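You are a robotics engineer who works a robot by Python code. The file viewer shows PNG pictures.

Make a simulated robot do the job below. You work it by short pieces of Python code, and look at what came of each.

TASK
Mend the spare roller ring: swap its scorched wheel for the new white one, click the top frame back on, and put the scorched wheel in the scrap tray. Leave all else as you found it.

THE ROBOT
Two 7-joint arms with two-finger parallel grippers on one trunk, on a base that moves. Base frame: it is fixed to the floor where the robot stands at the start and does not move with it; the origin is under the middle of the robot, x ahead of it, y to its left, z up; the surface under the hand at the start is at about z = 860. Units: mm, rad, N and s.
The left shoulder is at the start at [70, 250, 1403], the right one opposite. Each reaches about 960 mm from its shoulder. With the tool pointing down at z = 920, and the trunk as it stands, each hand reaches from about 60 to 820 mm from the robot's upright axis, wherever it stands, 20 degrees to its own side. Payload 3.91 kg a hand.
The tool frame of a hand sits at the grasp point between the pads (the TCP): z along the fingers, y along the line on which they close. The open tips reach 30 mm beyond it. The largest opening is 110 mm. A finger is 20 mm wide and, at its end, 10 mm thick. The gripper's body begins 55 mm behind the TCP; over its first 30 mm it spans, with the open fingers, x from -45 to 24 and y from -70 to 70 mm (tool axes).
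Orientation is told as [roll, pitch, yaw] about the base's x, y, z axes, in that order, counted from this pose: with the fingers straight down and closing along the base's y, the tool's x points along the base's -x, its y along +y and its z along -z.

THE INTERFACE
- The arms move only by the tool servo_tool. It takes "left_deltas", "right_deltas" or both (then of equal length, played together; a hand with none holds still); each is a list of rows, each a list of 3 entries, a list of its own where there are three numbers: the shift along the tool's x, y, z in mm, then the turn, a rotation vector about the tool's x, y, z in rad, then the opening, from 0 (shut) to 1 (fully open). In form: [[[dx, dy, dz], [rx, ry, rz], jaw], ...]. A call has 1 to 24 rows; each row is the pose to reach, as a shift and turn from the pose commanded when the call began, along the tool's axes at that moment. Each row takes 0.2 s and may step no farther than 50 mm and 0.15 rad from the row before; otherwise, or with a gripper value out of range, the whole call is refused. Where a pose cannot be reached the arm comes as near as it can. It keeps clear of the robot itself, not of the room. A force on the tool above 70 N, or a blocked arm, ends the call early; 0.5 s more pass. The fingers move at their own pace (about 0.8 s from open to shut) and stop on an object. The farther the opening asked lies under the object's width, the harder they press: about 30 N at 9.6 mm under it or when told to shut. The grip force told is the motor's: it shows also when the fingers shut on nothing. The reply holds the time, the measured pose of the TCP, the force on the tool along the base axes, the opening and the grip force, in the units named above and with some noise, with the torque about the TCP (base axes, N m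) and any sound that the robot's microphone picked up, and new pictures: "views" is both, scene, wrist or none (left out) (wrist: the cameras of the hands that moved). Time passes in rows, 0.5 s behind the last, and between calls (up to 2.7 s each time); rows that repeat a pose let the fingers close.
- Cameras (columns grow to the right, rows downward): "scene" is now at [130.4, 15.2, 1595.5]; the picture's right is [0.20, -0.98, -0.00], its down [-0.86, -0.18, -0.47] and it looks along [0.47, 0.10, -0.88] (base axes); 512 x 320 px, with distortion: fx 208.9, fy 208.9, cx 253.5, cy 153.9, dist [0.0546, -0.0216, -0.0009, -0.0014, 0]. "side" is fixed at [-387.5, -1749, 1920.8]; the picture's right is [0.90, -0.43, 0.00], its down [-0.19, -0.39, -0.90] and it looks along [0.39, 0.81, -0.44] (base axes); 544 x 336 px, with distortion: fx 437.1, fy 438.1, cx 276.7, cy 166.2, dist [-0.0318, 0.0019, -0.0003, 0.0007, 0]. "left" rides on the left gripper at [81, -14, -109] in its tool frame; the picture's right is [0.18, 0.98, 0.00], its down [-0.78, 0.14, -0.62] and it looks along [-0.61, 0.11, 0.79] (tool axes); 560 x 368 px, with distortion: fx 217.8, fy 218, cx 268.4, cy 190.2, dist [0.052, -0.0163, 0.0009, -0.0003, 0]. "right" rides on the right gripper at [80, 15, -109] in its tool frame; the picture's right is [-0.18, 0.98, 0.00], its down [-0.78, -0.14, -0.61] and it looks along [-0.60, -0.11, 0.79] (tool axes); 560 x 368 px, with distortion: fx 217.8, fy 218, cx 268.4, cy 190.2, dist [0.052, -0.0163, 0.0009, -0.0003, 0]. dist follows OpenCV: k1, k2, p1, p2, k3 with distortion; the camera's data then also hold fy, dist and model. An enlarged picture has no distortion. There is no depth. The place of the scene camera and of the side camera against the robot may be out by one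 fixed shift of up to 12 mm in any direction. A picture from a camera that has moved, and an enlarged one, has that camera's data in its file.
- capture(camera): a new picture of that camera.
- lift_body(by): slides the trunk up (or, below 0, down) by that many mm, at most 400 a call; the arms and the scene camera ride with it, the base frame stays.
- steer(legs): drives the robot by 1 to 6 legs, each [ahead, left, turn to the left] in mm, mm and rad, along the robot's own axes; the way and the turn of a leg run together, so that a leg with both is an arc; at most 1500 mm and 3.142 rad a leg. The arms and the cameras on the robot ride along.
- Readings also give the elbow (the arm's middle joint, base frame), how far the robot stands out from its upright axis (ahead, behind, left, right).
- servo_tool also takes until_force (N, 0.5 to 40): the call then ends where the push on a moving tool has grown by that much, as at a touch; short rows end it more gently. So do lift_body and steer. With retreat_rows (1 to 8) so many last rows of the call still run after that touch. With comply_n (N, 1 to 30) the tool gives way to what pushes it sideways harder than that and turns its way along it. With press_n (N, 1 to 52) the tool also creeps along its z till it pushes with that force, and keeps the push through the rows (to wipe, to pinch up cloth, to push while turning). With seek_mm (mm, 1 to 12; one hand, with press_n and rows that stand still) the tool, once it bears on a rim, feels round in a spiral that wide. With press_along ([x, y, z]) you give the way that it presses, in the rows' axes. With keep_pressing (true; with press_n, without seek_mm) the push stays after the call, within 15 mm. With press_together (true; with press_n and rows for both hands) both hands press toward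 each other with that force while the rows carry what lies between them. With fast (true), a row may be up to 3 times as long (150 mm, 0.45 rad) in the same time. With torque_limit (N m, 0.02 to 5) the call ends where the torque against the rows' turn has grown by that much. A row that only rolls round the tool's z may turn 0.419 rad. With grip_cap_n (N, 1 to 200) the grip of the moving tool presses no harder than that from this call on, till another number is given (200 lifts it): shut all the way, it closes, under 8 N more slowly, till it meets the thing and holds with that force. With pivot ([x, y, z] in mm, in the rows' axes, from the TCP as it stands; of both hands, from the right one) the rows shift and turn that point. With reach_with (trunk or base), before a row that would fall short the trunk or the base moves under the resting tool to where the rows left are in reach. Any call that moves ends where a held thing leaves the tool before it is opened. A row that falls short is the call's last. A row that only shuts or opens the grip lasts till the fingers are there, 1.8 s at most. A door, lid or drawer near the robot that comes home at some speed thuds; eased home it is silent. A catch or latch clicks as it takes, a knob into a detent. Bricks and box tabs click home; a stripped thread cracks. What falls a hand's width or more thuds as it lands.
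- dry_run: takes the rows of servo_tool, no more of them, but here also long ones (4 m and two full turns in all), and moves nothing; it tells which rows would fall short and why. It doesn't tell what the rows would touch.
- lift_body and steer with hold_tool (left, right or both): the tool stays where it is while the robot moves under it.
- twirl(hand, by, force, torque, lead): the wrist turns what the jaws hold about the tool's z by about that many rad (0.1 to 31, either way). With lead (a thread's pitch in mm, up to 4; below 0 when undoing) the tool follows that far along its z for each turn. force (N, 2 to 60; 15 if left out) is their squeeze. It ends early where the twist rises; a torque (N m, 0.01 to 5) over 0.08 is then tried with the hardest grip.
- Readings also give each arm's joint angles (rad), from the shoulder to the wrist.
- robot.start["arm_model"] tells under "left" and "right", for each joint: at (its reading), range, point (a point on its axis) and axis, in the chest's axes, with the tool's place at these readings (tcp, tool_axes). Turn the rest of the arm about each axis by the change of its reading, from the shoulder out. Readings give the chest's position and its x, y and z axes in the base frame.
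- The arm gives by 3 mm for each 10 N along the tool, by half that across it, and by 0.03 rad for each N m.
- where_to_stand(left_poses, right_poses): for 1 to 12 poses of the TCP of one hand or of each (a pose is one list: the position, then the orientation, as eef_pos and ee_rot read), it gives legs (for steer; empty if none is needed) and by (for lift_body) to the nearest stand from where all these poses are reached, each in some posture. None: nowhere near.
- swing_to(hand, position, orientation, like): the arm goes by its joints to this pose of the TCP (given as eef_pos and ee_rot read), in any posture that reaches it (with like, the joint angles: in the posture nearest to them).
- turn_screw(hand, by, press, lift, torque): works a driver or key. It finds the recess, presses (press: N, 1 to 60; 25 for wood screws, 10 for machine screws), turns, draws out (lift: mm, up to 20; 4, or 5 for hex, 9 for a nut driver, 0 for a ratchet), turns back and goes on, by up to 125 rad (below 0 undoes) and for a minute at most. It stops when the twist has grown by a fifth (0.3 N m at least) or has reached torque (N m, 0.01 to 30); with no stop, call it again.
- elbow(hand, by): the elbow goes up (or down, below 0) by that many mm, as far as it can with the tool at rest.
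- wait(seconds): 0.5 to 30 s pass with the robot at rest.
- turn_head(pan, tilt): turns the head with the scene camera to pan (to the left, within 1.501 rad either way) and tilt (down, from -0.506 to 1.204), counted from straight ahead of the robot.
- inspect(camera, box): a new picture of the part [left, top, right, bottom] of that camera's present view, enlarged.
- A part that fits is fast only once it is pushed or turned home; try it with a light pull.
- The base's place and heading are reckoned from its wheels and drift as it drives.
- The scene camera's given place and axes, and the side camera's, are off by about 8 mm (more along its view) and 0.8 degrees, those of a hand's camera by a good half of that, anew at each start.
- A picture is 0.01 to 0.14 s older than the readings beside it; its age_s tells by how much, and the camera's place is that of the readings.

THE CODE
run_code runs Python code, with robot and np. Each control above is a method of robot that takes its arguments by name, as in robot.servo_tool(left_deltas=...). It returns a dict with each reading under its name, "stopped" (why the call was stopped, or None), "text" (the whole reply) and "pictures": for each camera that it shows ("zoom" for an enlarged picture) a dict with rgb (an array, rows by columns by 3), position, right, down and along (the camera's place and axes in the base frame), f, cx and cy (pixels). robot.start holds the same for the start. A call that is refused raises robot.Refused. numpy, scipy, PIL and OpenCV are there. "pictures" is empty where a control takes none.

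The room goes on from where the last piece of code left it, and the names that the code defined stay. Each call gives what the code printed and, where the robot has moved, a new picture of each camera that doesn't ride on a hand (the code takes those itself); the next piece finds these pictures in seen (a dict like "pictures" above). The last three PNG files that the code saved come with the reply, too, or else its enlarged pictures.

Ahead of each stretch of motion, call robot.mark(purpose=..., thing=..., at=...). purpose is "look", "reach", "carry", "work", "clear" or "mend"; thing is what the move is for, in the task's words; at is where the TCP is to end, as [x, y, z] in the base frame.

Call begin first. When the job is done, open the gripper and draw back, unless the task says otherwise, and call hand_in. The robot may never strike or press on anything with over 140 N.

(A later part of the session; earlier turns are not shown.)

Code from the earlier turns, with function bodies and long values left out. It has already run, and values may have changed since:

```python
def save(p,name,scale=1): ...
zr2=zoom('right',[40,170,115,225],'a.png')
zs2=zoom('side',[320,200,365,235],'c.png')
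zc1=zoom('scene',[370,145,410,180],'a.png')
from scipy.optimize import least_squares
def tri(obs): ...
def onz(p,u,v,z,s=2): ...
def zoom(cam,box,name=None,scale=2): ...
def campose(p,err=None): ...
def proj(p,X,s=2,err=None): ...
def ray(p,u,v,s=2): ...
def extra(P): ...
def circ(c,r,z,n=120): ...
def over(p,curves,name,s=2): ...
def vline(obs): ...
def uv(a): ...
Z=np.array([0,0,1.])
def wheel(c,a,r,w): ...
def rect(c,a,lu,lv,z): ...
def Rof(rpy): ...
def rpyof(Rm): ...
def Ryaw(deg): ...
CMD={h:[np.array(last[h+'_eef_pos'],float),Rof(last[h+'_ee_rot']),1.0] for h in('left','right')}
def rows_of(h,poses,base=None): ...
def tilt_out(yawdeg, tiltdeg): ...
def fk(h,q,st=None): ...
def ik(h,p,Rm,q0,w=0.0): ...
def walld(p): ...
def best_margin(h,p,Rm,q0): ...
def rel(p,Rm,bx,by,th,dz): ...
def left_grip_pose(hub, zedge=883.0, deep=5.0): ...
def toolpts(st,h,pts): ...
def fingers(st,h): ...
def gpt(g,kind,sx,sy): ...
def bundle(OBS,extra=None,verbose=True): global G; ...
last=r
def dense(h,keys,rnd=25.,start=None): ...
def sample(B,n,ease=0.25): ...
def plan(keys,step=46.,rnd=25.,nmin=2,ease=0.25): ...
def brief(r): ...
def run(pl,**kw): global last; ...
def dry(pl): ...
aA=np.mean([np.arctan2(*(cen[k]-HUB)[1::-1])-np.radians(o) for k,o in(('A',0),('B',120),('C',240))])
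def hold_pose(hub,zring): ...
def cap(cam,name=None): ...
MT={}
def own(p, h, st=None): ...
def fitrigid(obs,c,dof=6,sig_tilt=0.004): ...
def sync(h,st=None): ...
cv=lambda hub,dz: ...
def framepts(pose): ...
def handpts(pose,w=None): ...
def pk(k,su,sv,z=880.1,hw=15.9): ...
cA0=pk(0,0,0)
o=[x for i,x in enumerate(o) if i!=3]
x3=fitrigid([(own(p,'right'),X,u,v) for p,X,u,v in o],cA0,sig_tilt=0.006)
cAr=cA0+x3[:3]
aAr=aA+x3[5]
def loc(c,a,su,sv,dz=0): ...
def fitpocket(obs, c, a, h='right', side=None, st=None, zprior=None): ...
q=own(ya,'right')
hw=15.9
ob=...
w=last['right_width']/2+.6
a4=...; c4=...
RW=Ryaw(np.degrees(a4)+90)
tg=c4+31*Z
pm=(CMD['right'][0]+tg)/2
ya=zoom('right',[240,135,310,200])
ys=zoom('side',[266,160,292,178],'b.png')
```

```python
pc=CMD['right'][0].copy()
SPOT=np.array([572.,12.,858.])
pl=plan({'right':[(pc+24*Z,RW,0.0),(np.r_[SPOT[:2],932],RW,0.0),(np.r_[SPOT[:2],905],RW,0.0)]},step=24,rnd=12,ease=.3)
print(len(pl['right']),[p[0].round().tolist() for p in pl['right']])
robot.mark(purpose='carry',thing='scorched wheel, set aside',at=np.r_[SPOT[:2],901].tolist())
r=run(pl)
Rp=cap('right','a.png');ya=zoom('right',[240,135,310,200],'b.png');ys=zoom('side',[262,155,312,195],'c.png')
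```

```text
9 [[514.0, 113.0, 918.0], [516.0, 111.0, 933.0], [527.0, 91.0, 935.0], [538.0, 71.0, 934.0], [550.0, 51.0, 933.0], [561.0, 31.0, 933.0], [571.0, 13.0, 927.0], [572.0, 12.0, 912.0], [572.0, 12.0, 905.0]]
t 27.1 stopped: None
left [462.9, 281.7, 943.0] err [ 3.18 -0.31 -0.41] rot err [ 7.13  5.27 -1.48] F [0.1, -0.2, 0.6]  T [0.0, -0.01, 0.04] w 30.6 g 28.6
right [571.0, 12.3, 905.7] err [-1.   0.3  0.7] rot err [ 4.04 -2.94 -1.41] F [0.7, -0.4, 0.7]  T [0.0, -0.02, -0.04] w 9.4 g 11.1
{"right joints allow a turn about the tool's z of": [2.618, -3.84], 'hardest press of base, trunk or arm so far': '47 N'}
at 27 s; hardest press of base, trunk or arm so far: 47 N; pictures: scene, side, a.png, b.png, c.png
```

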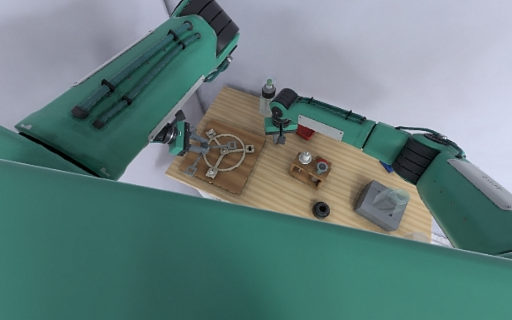

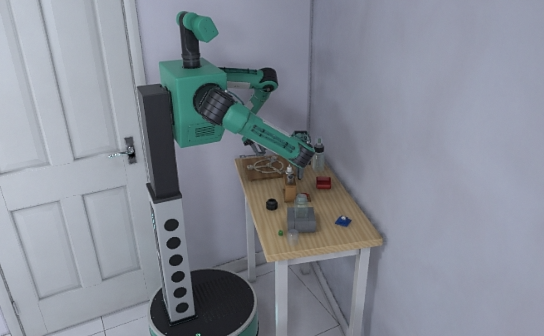

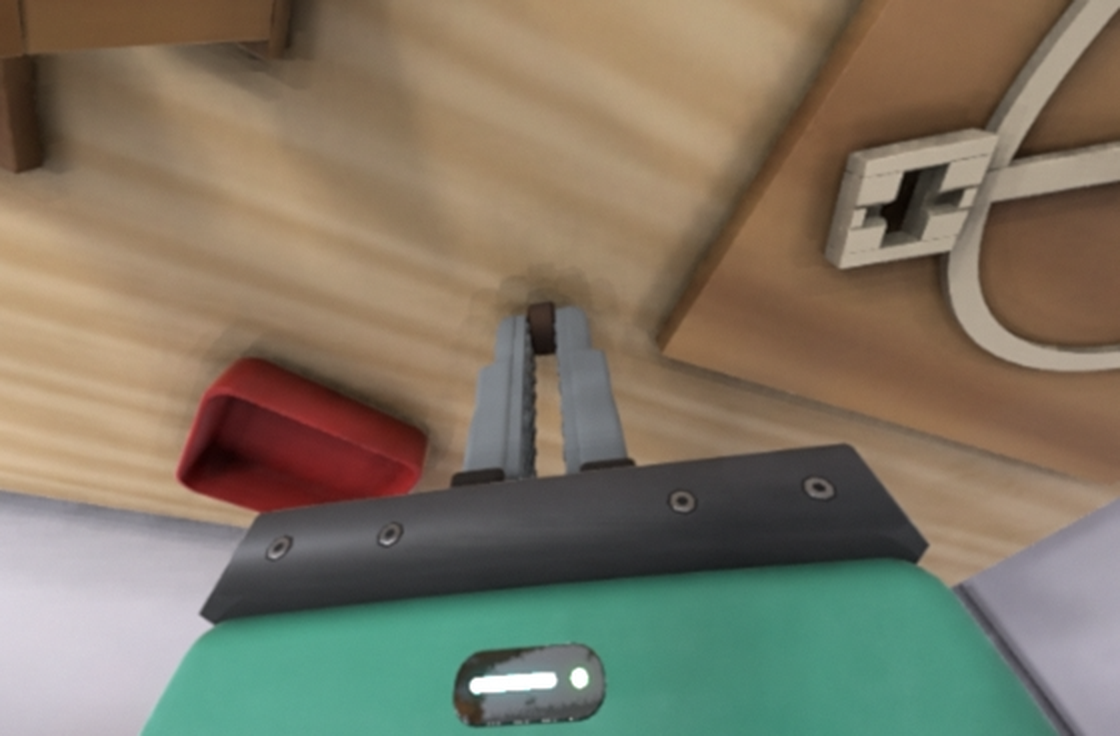

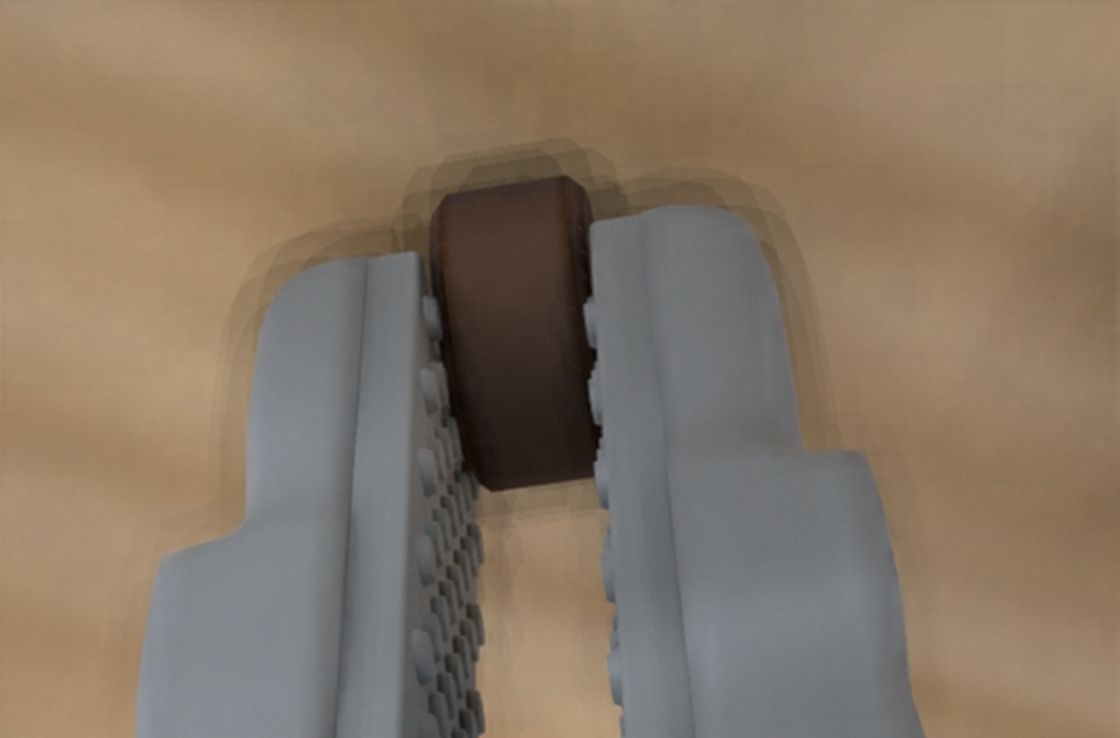

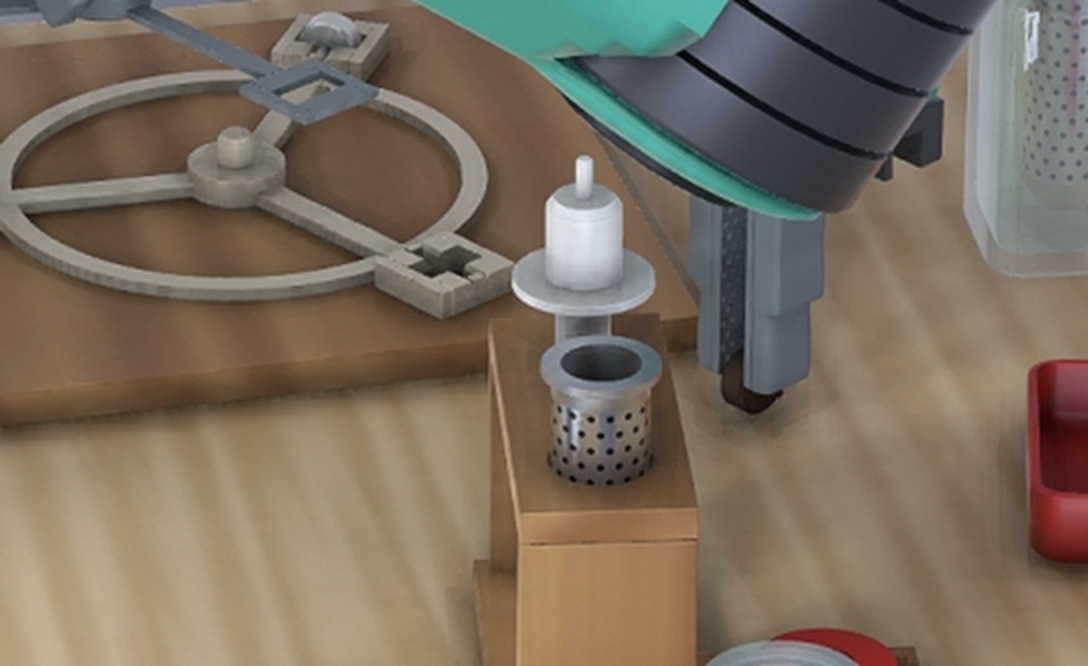

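```python
yOld=ya;ST6=last
pc=CMD['right'][0].copy()
r=run({'right':[(pc-dz*Z,RW,0.0) for dz in(2,3.5,4.7,5.7,6.7,7.7,8.7)]},until_force=2)
ya=zoom('right',[240,135,310,200],'a.png');ys=zoom('side',[285,165,315,190],'b.png')
```

```text
t 28.3 stopped: stopped in row 3 (right hand): the force on the tool changed by as much as was asked; the commanded pose now lies on the row's line, as far along as the tool got
left [462.9, 281.7, 942.9] err [ 3.18 -0.31 -0.51] rot err [ 7.13  5.27 -1.48] F [0.2, 0.4, 0.8]  T [-0.02, 0.01, -0.02] w 30.6 g 28.8
right [570.9, 12.9, 903.3] err [-1.1  0.9  7. ] rot err [ 3.82  1.18 -0.42] F [-0.3, 0.4, 0.0]  T [0.0, 0.02, -0.04] w 9.4 g 11.0
{"right joints allow a turn about the tool's z of": [2.618, -3.84], 'hardest press of base, trunk or arm so far': '47 N', 'stopped in row 3 (right hand)': "the force on the tool changed by as much as was asked; the commanded pose now lies on the row's line, as far along as the tool got"}
at 28 s; hardest press of base, trunk or arm so far: 47 N; pictures: scene, side, a.png, b.png
```

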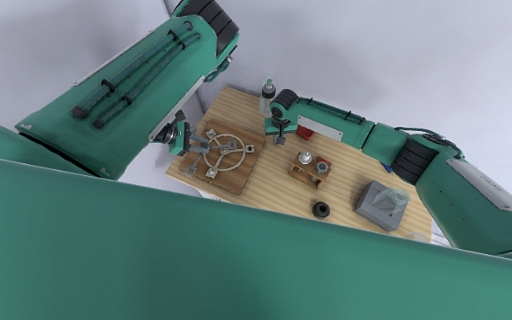

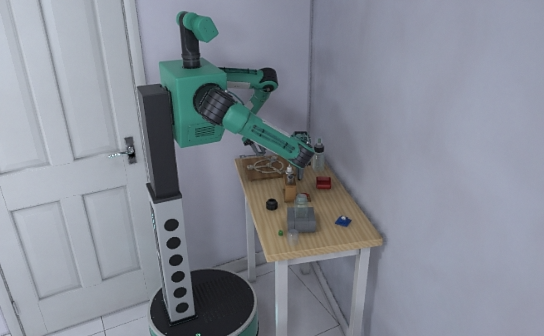

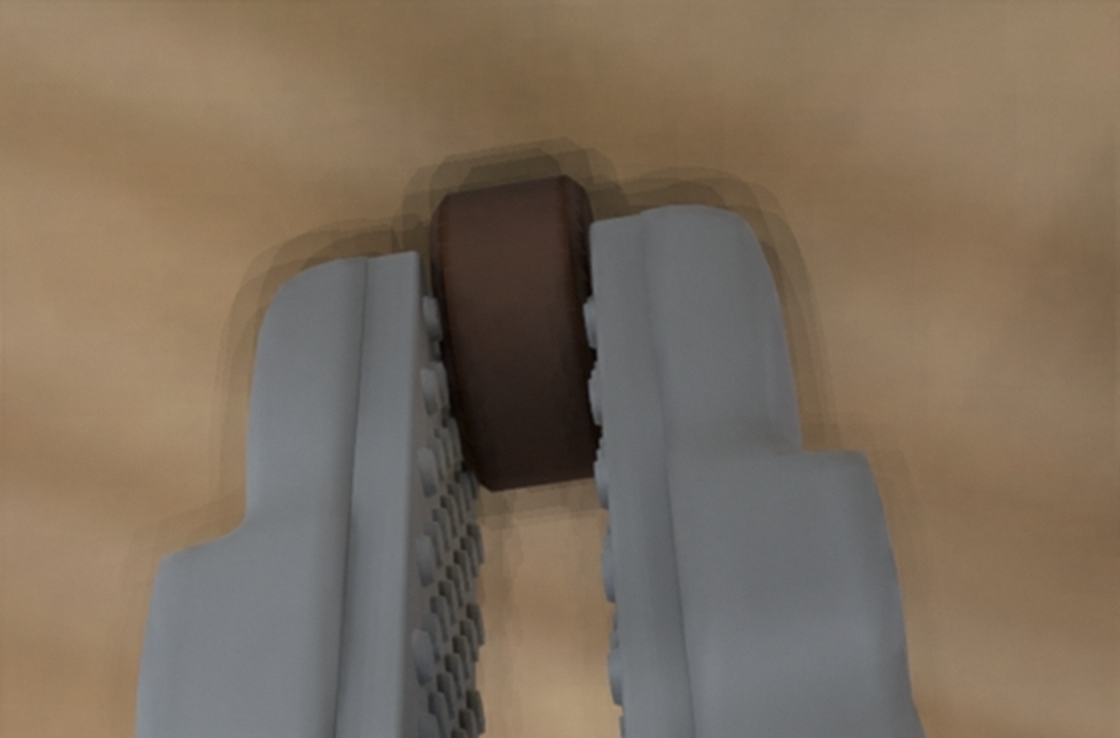

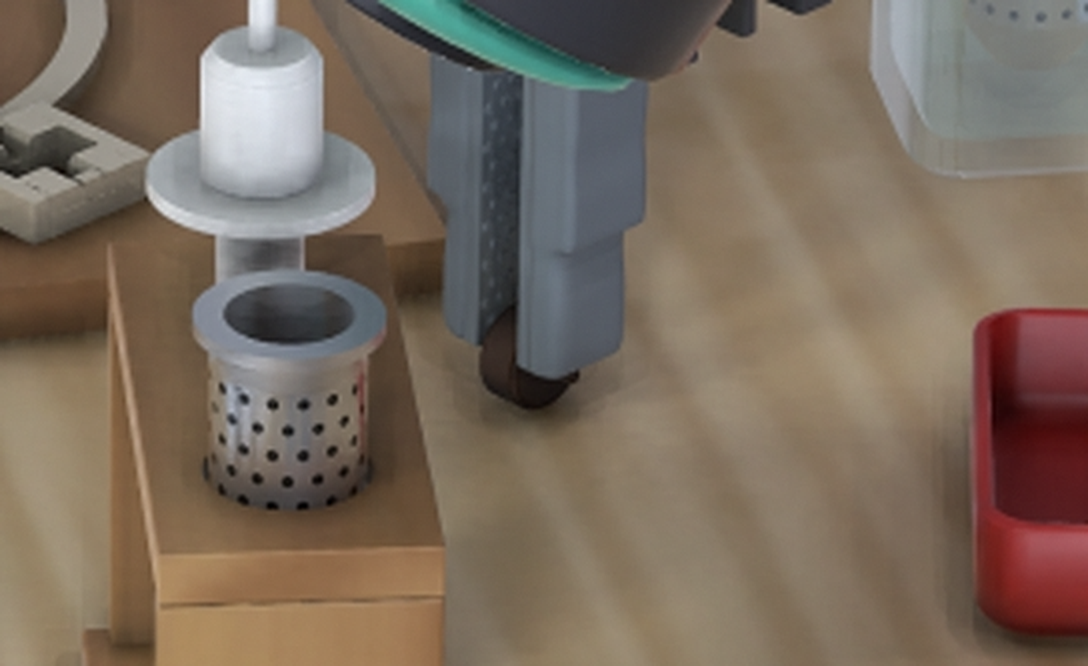

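```python
def toolcam(p,h):
    q=dict(p);q['cam']='fix';q['position']=MT[h][0];q['right'],q['down'],q['along']=MT[h][1].T;return q
def wheel_in_tool(p,top,bot,h='right'):
    # silhouette points at the middle of the tread, near and far
    q=toolcam(p,h);ds=[]
    for u,v in(top,bot):
        o,d=ray(q,u,v);ds.append(np.array([d[0],d[2]])/np.hypot(d[0],d[2]))
    half=np.arccos(ds[0]@ds[1])/2;m=ds[0]+ds[1];m/=np.linalg.norm(m)
    for rr in(9,9.5,10): print('r',rr,'centre x,z',o[[0,2]]+m*rr/np.sin(half))
wheel_in_tool(ya,(505,185),(545,484))
print('table by side view: wheel bottom ray at y=12.5');o_,d_=ray(ys,530,409);print(o_+d_*(12.5-o_[1])/d_[1])
over(ys,fingers(last,'right')+wheel(toolpts(last,'right',[0,0,33]),a4,9.5,9)+[circ([571,12.9],12,857.3)],'a.png')
print(robot.wait(seconds=0.5)['right_mean force'])
```

```text
r 9 centre x,z [ 7.91 20.66]
r 9.5 centre x,z [ 3.56 27.77]
r 10 centre x,z [-0.79 34.88]
table by side view: wheel bottom ray at y=12.5
[572.36  12.5  856.15]
[-0.45, -0.27, -0.33]
at 29 s; hardest press of base, trunk or arm so far: 47 N; pictures: scene, side, a.png
```

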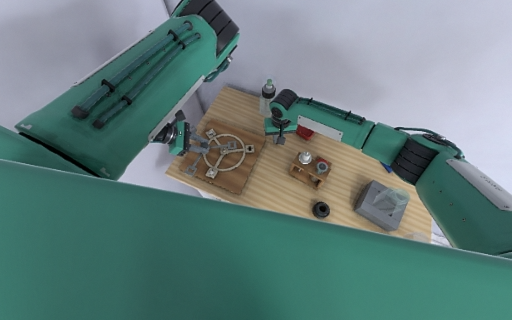

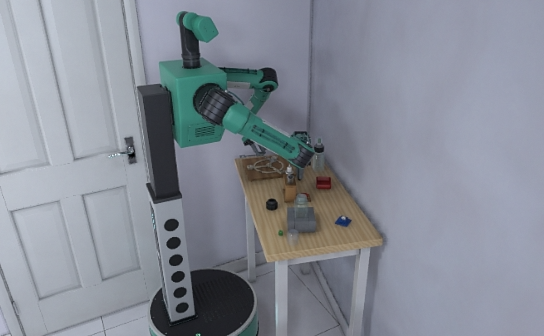

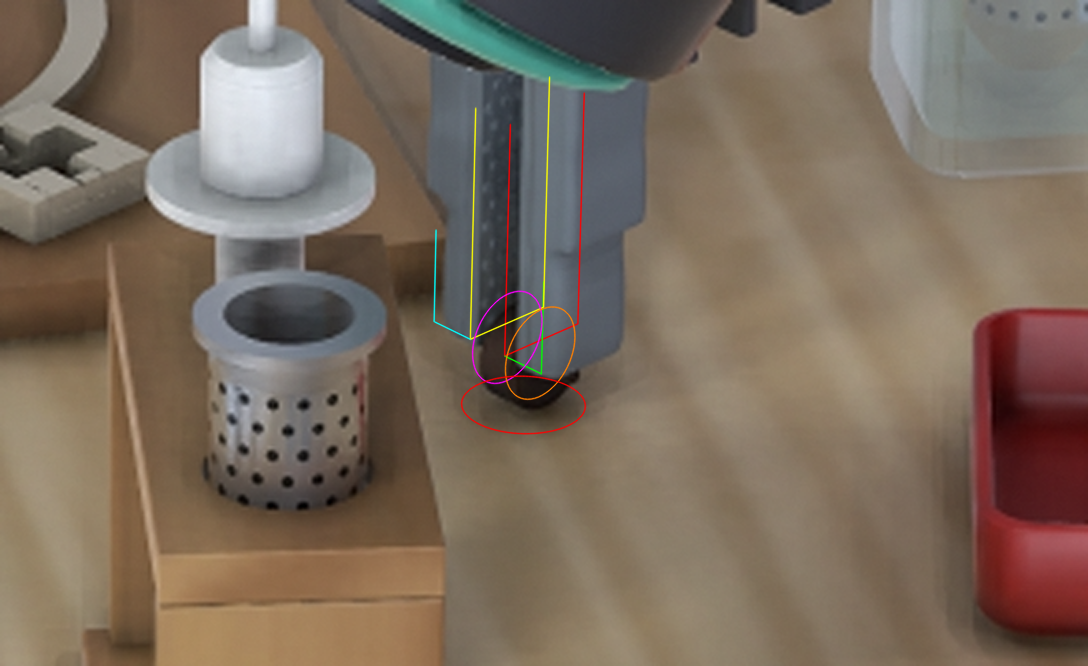

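```python
hc=np.array([tri(o)[0] for o in [[(zc1,454,271),(zs2,524,295),(zr2,625,447)],[(zc1,579,216),(zs2,651,331),(zr2,555,556)],[(zc1,687,346),(zs2,601,401),(zr2,322,446)],[(zc1,565,402),(zs2,468,361),(zr2,385,331)]]])
cN=hc.mean(0);dN=hc[0]+hc[1]-hc[2]-hc[3];aN=np.arctan2(dN[1],dN[0]);print(cN,np.degrees(aN))
RN=Ryaw(np.degrees(aN)-90)
sync('right');CMD['right'][1]=Rof(last['right_ee_rot']);pc,Rc_=CMD['right'][0].copy(),CMD['right'][1].copy();OLD=(pc.copy(),Rc_.copy())
preN=np.r_[cN[:2],936]
body=sample(dense('right',[(pc+45*Z,Rc_,.22),(np.array([580,-70,990.]),Ryaw(5),.22),(np.array([572,-350,990.]),Ryaw(-45),.22),(np.r_[cN[:2],962],RN,.22),(preN,RN,.22)],rnd=30,start=(pc,Rc_,.22)),18)
print(body[1],[b[0].round().tolist() for b in body[0]])
pl={'right':[(pc,Rc_,.22)]+body[0]};dry(pl)
```

```text
[ 559.16 -420.94  879.38] 35.51044309861524
35.06608288831251 [[571.0, 13.0, 911.0], [571.0, 13.0, 927.0], [572.0, 3.0, 949.0], [575.0, -23.0, 966.0], [578.0, -54.0, 981.0], [579.0, -88.0, 989.0], [578.0, -123.0, 990.0], [577.0, -158.0, 990.0], [576.0, -193.0, 990.0], [575.0, -228.0, 990.0], [574.0, -263.0, 990.0], [573.0, -298.0, 990.0], [572.0, -333.0, 989.0], [569.0, -367.0, 983.0], [564.0, -396.0, 972.0], [560.0, -415.0, 958.0], [559.0, -421.0, 944.0], [559.0, -421.0, 936.0]]
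every row is in reach
at 29 s; hardest press of base, trunk or arm so far: 47 N; pictures: scene, side
```

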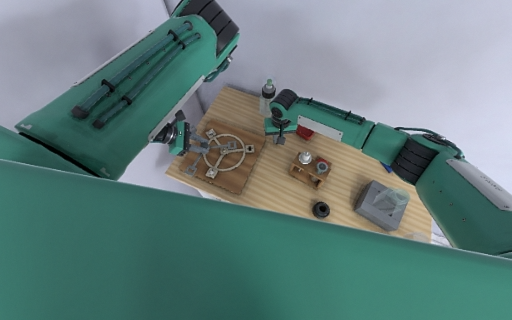

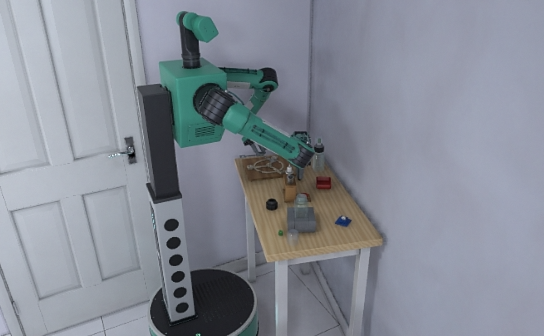

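```python
robot.mark(purpose='clear',thing='scorched wheel, set aside',at=pc.tolist())
r=run({'right':[(pc,Rc_,.22)]})
yOldRel=zoom('right',[240,135,310,200],'a.png');ST_OLD=last
robot.mark(purpose='reach',thing='new white wheel',at=preN.tolist())
r=run({'right':body[0]});ST7=last
yn=zoom('right',[228,105,322,195],'b.png');ys=zoom('side',[322,185,368,232],'c.png')
```

```text
t 29.4 stopped: None
left [462.9, 281.7, 943.0] err [ 3.18 -0.31 -0.41] rot err [ 7.13  5.27 -1.48] F [-0.8, -0.2, -0.6] [0.01, 0.35, -0.01] T [-0.02, 0.01, 0.01] w 30.6 g 28.3
right [571.8, 11.8, 902.4] err [ 0.9 -1.1 -0.9] rot err [0. 0. 0.] F [-0.2, -0.5, -0.1] [0.14, -0.09, -0.07] T [-0.02, -0.03, 0.0] w 24.7 g 0.1
{"right joints allow a turn about the tool's z of": [2.618, -3.84], 'hardest press of base, trunk or arm so far': '47 N'}
t 34.0 stopped: None
left [461.6, 281.3, 942.5] err [ 1.88 -0.71 -0.91] rot err [ 7.56  3.92 -0.07] F [-0.3, 0.0, 0.0]  T [0.01, -0.05, -0.01] w 30.6 g 28.5
right [560.7, -423.3, 935.4] err [ 1.54 -2.36 -0.6 ] rot err [-1.28 -3.37  2.03] F [-0.1, 1.2, 0.1]  T [-0.05, -0.02, 0.01] w 24.7 g 0.0
{"right joints allow a turn about the tool's z of": [1.571, -4.538], 'hardest press of base, trunk or arm so far': '47 N'}
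at 34 s; hardest press of base, trunk or arm so far: 47 N; pictures: scene, side, a.png, b.png, c.png
```

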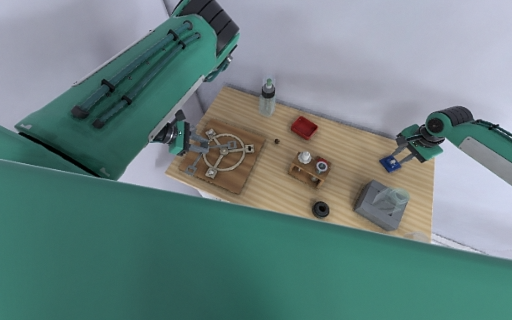

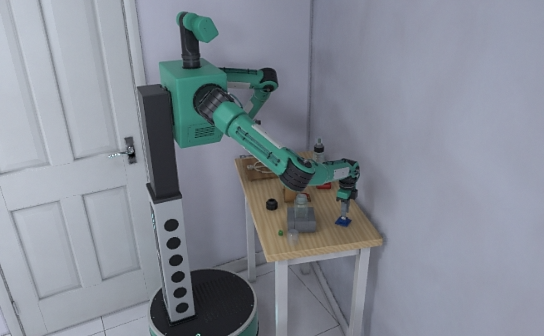

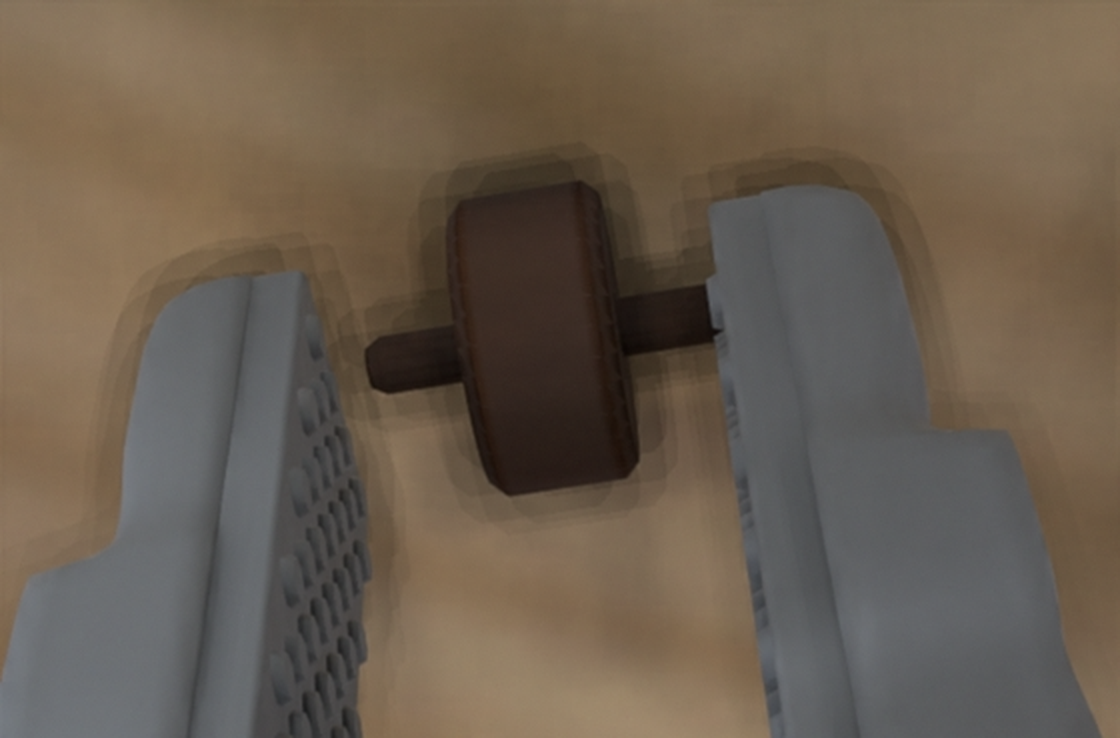

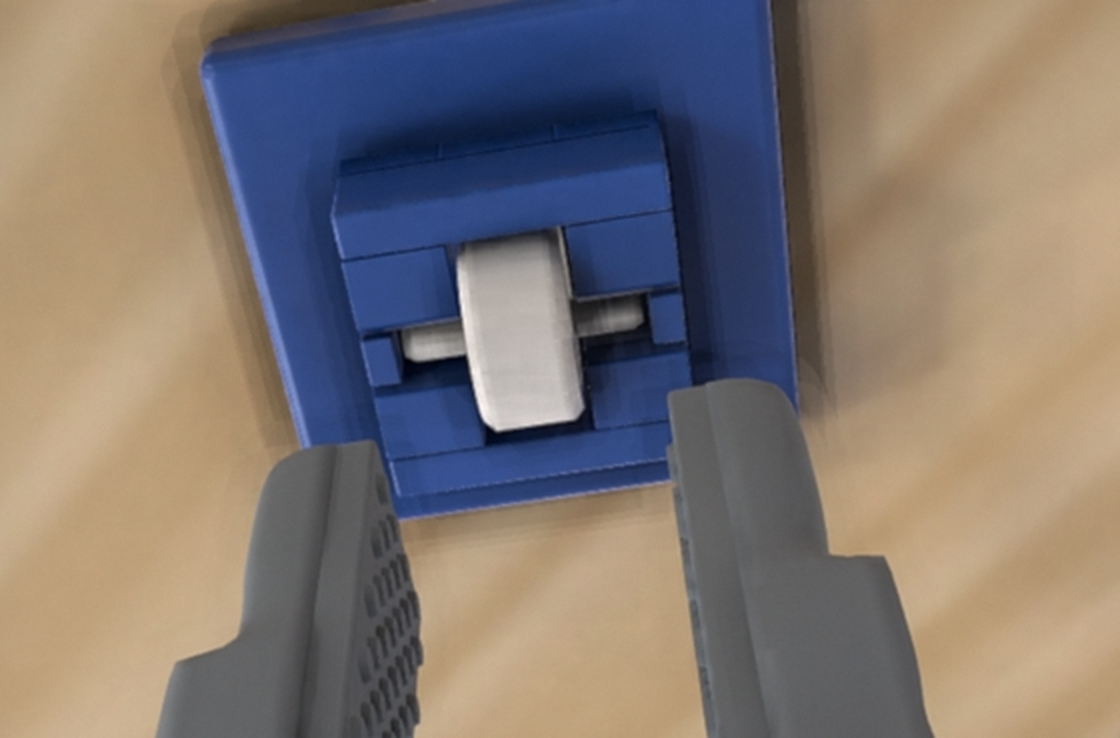

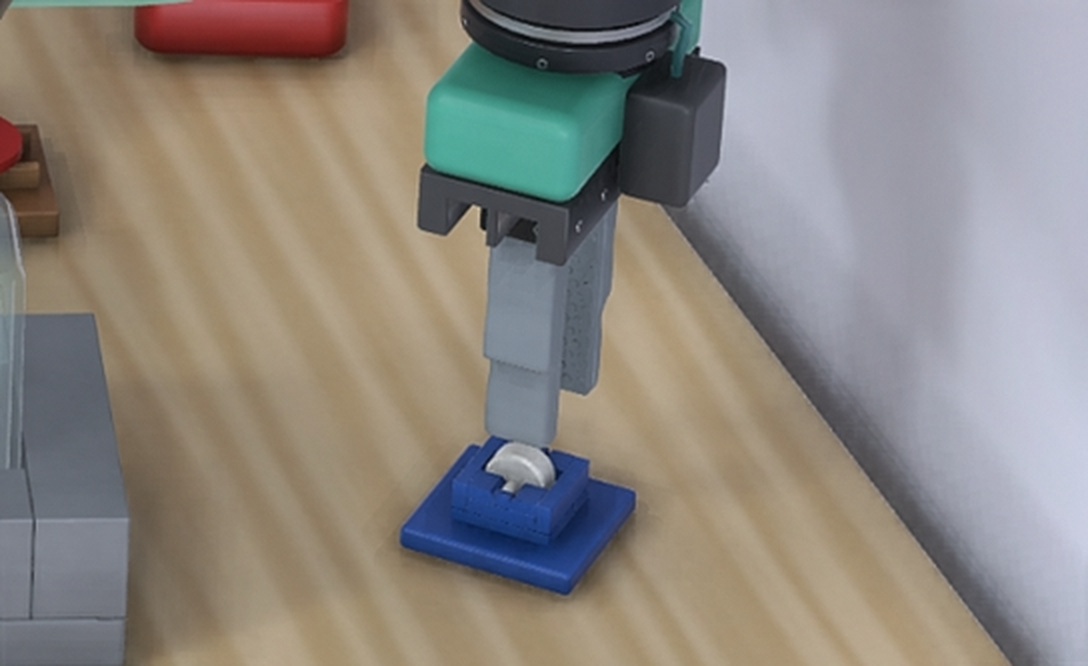

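```python
q=own(yn,'right')
ob=[(q,-hw,hw,0,332,212),(q,hw,hw,0,668,166),(q,-hw,-hw,0,399,496),(q,-5.85,11.2,0,444,245),(q,5.85,11.2,0,564,227),(q,5.85,-11.2,0,594,430),(q,-5.85,-11.2,0,485,445)]
cN1,aN1=fitpocket(ob,cN,aN)
cN1,aN1=fitpocket(ob,cN,aN,zprior=(880.3,0.7))
over(q,[rect(cN1,aN1,32,32,cN1[2])]+wheel(cN1-2.4*Z,aN1,10,9.4),'a.png')
over(ys,[rect(cN1,aN1,32,32,cN1[2])]+fingers(last,'right'),'b.png')
yo=zoom('scene',[235,125,295,165],'c.png')
```

```text
centre [ 558.4  -420.53  880.03] deg 34.13 in tool [ 3.75 -0.37 55.36] res [[1.0, 2.0], [-2.0, -2.0], [-2.0, 0.0], [2.0, -0.0], [2.0, -0.0], [1.0, -0.0], [-2.0, 0.0], [0.0, 0.0]]
centre [ 558.36 -420.45  880.21] deg 34.13 in tool [ 3.84 -0.35 55.18] res [[1.0, 2.0], [-2.0, -2.0], [-2.0, 0.0], [2.0, -0.0], [2.0, -0.0], [1.0, -0.0], [-2.0, 0.0], [0.0, 0.0], [-0.0, 0.0]]
at 34 s; hardest press of base, trunk or arm so far: 47 N; pictures: a.png, b.png, c.png
```

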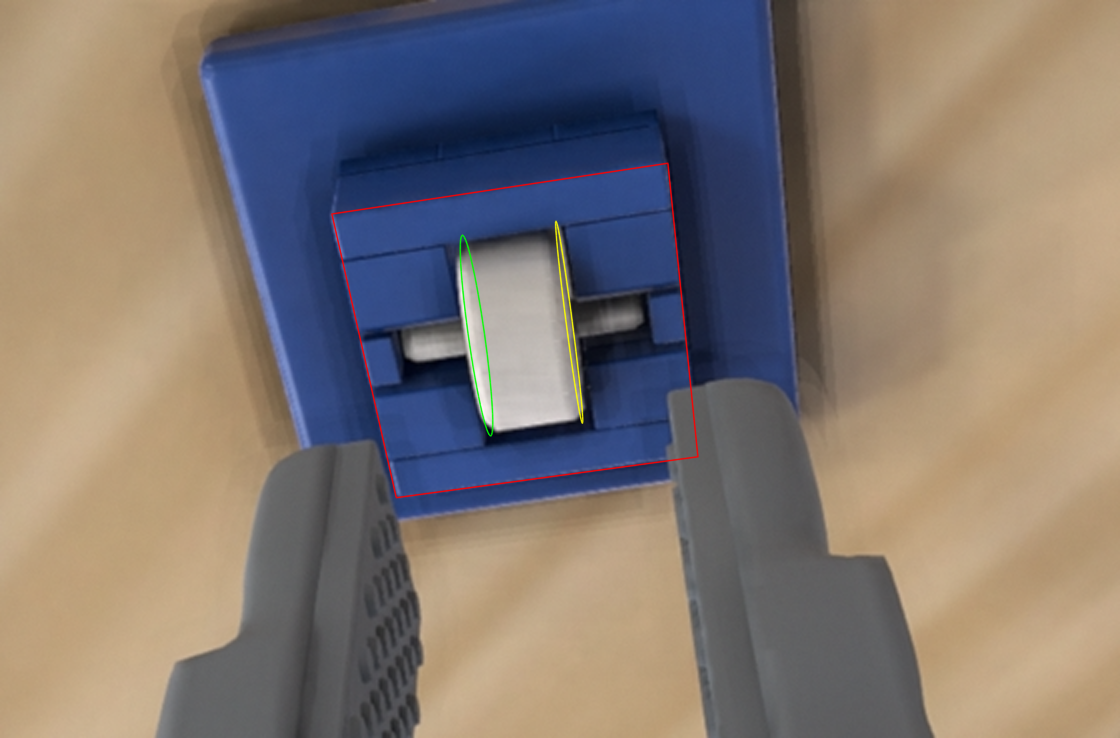

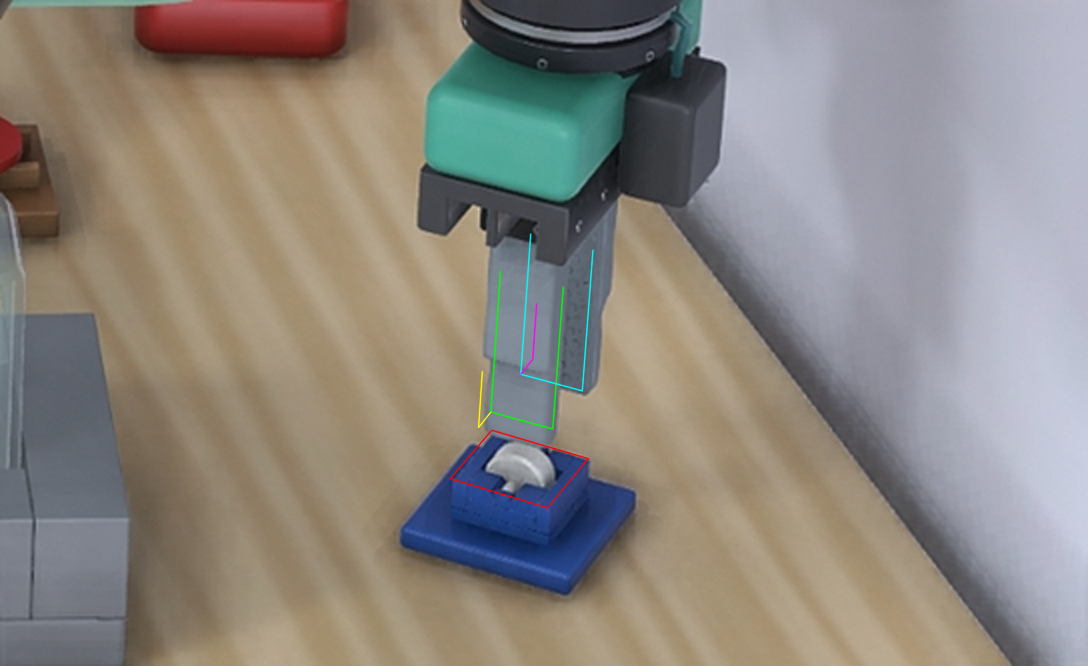

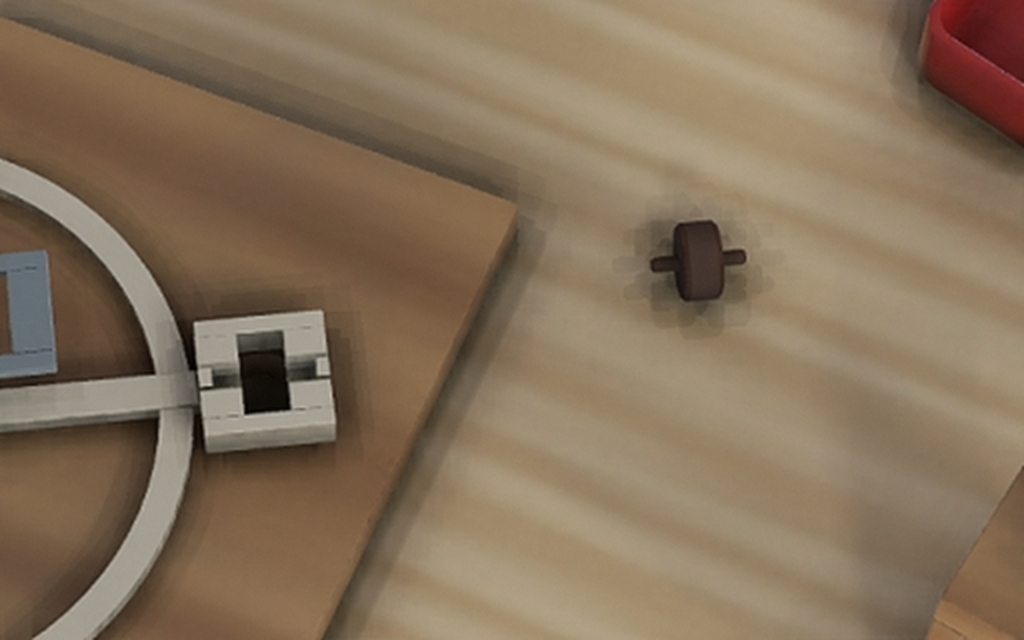

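```python
sync('right');RN=Ryaw(np.degrees(aN1)-90);tg=cN1+32*Z
robot.mark(purpose='reach',thing='new white wheel',at=tg.tolist())
r=run(plan({'right':[(tg+12*Z,RN,.2),(tg,RN,0.18)]},step=9,nmin=4,rnd=8),until_force=3);ST8=last
yn=zoom('right',[240,135,310,200]);over(own(yn,'right'),[rect(cN1,aN1,32,32,cN1[2])],'a.png');ys=zoom('side',[330,207,356,226],'b.png')
```

```text
t 35.4 stopped: None
left [461.4, 281.4, 942.6] err [ 1.68 -0.61 -0.81] rot err [8.   2.57 1.34] F [0.3, -0.4, 0.6]  T [-0.01, 0.01, 0.0] w 30.6 g 28.4
right [557.5, -418.6, 910.4] err [-0.86  1.85 -1.81] rot err [-1.12  1.65  3.19] F [0.1, -0.9, 0.6]  T [-0.04, 0.03, 0.03] w 20.4 g 0.1
{"right joints allow a turn about the tool's z of": [1.571, -4.538], 'hardest press of base, trunk or arm so far': '47 N'}
at 35 s; hardest press of base, trunk or arm so far: 47 N; pictures: scene, side, a.png, b.png
```

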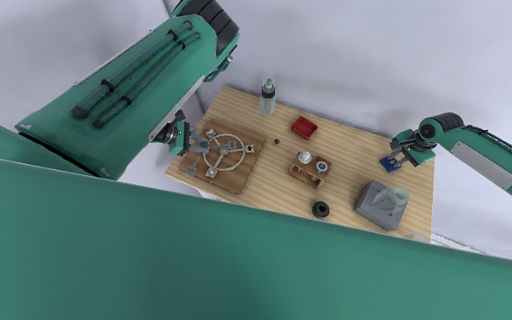

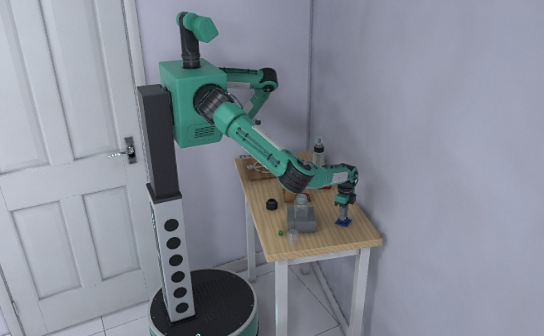

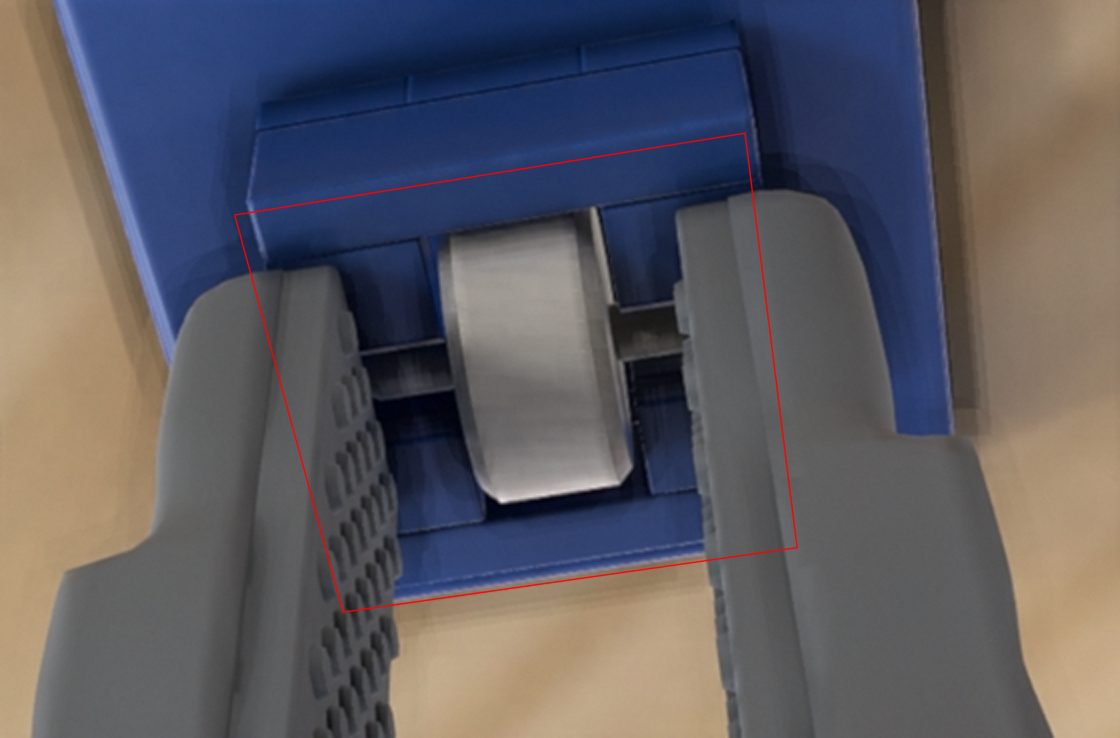

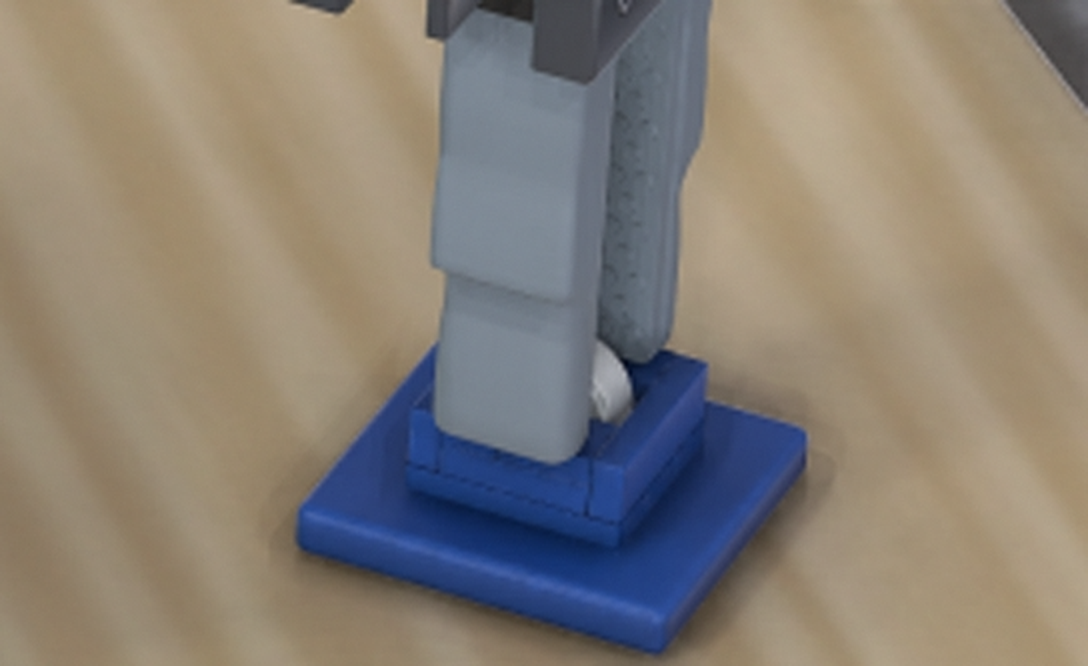

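```python
q=own(yn,'right')
ob=[(q,-hw,hw,0,247,205),(q,hw,hw,0,754,127),(q,-5.85,11.2,0,421,238),(q,5.85,11.2,0,599,207),(q,5.85,-11.2,0,650,493),(q,-5.85,-11.2,0,486,521)]
fitpocket(ob,cN1,aN1)
w=last['right_width']/2+.6
cN2,aN2=fitpocket(ob,cN1,aN1,side=(ys,[(-hw,hw,0,411,410),(-hw,-hw,0,624,466),(hw,-hw,0,708,364)],[([-9.7,w,29.6],645,363)]))
over(ys,[rect(cN2,aN2,32,32,cN2[2])]+fingers(last,'right'),'a.png')
```

```text
centre [ 559.07 -420.22  878.13] deg 34.46 in tool [-2.22  0.45 32.27] res [[3.0, -3.0], [-3.0, -8.0], [-1.0, 3.0], [2.0, 4.0], [1.0, 2.0], [-2.0, -1.0], [0.0, 0.0]]
centre [ 558.69 -419.36  879.63] deg 34.64 in tool [-1.29  0.62 30.77] res [[-1.0, -4.0], [-1.0, -12.0], [-2.0, 2.0], [3.0, 3.0], [3.0, 3.0], [-1.0, 1.0], [2.0, -2.0], [-1.0, 5.0], [0.0, -0.0], [-1.0, -2.0], [0.0, 0.0]]
at 35 s; hardest press of base, trunk or arm so far: 47 N; pictures: a.png
```

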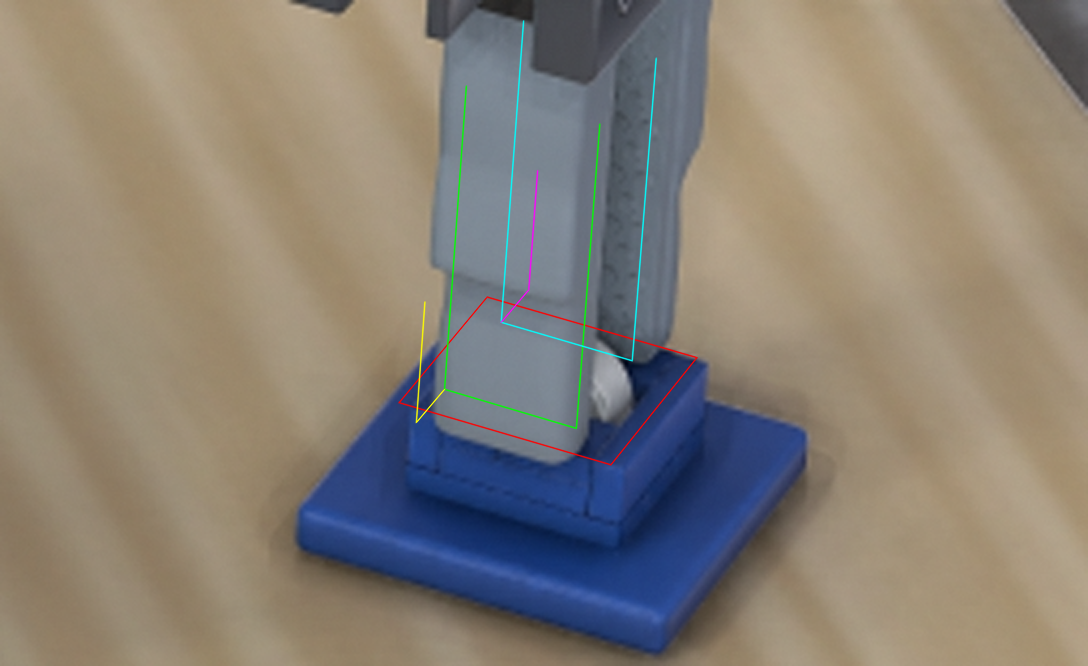

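```python
sync('right');tg=cN2+31.6*Z;RN=CMD['right'][1].copy()
r=run({'right':[(tg,RN,0.15),(tg,RN,0.0)]},grip_cap_n=12);ST9=last
yn=zoom('right',[240,135,310,200],'a.png');ys=zoom('side',[330,207,356,226],'b.png')
```

```text
t 36.4 stopped: None
left [461.5, 281.3, 942.6] err [ 1.78 -0.71 -0.81] rot err [8.   2.57 1.34] F [0.6, -0.2, -0.3]  T [0.02, 0.02, 0.0] w 30.6 g 28.5
right [558.3, -420.8, 912.3] err [-0.39 -1.44  1.07] rot err [ 7.75  2.82 -9.01] F [-0.7, -0.2, 0.7]  T [0.04, -0.04, 0.02] w 9.3 g 13.1
{"right joints allow a turn about the tool's z of": [1.571, -4.538], 'hardest press of base, trunk or arm so far': '47 N'}
at 36 s; hardest press of base, trunk or arm so far: 47 N; pictures: scene, side, a.png, b.png
```

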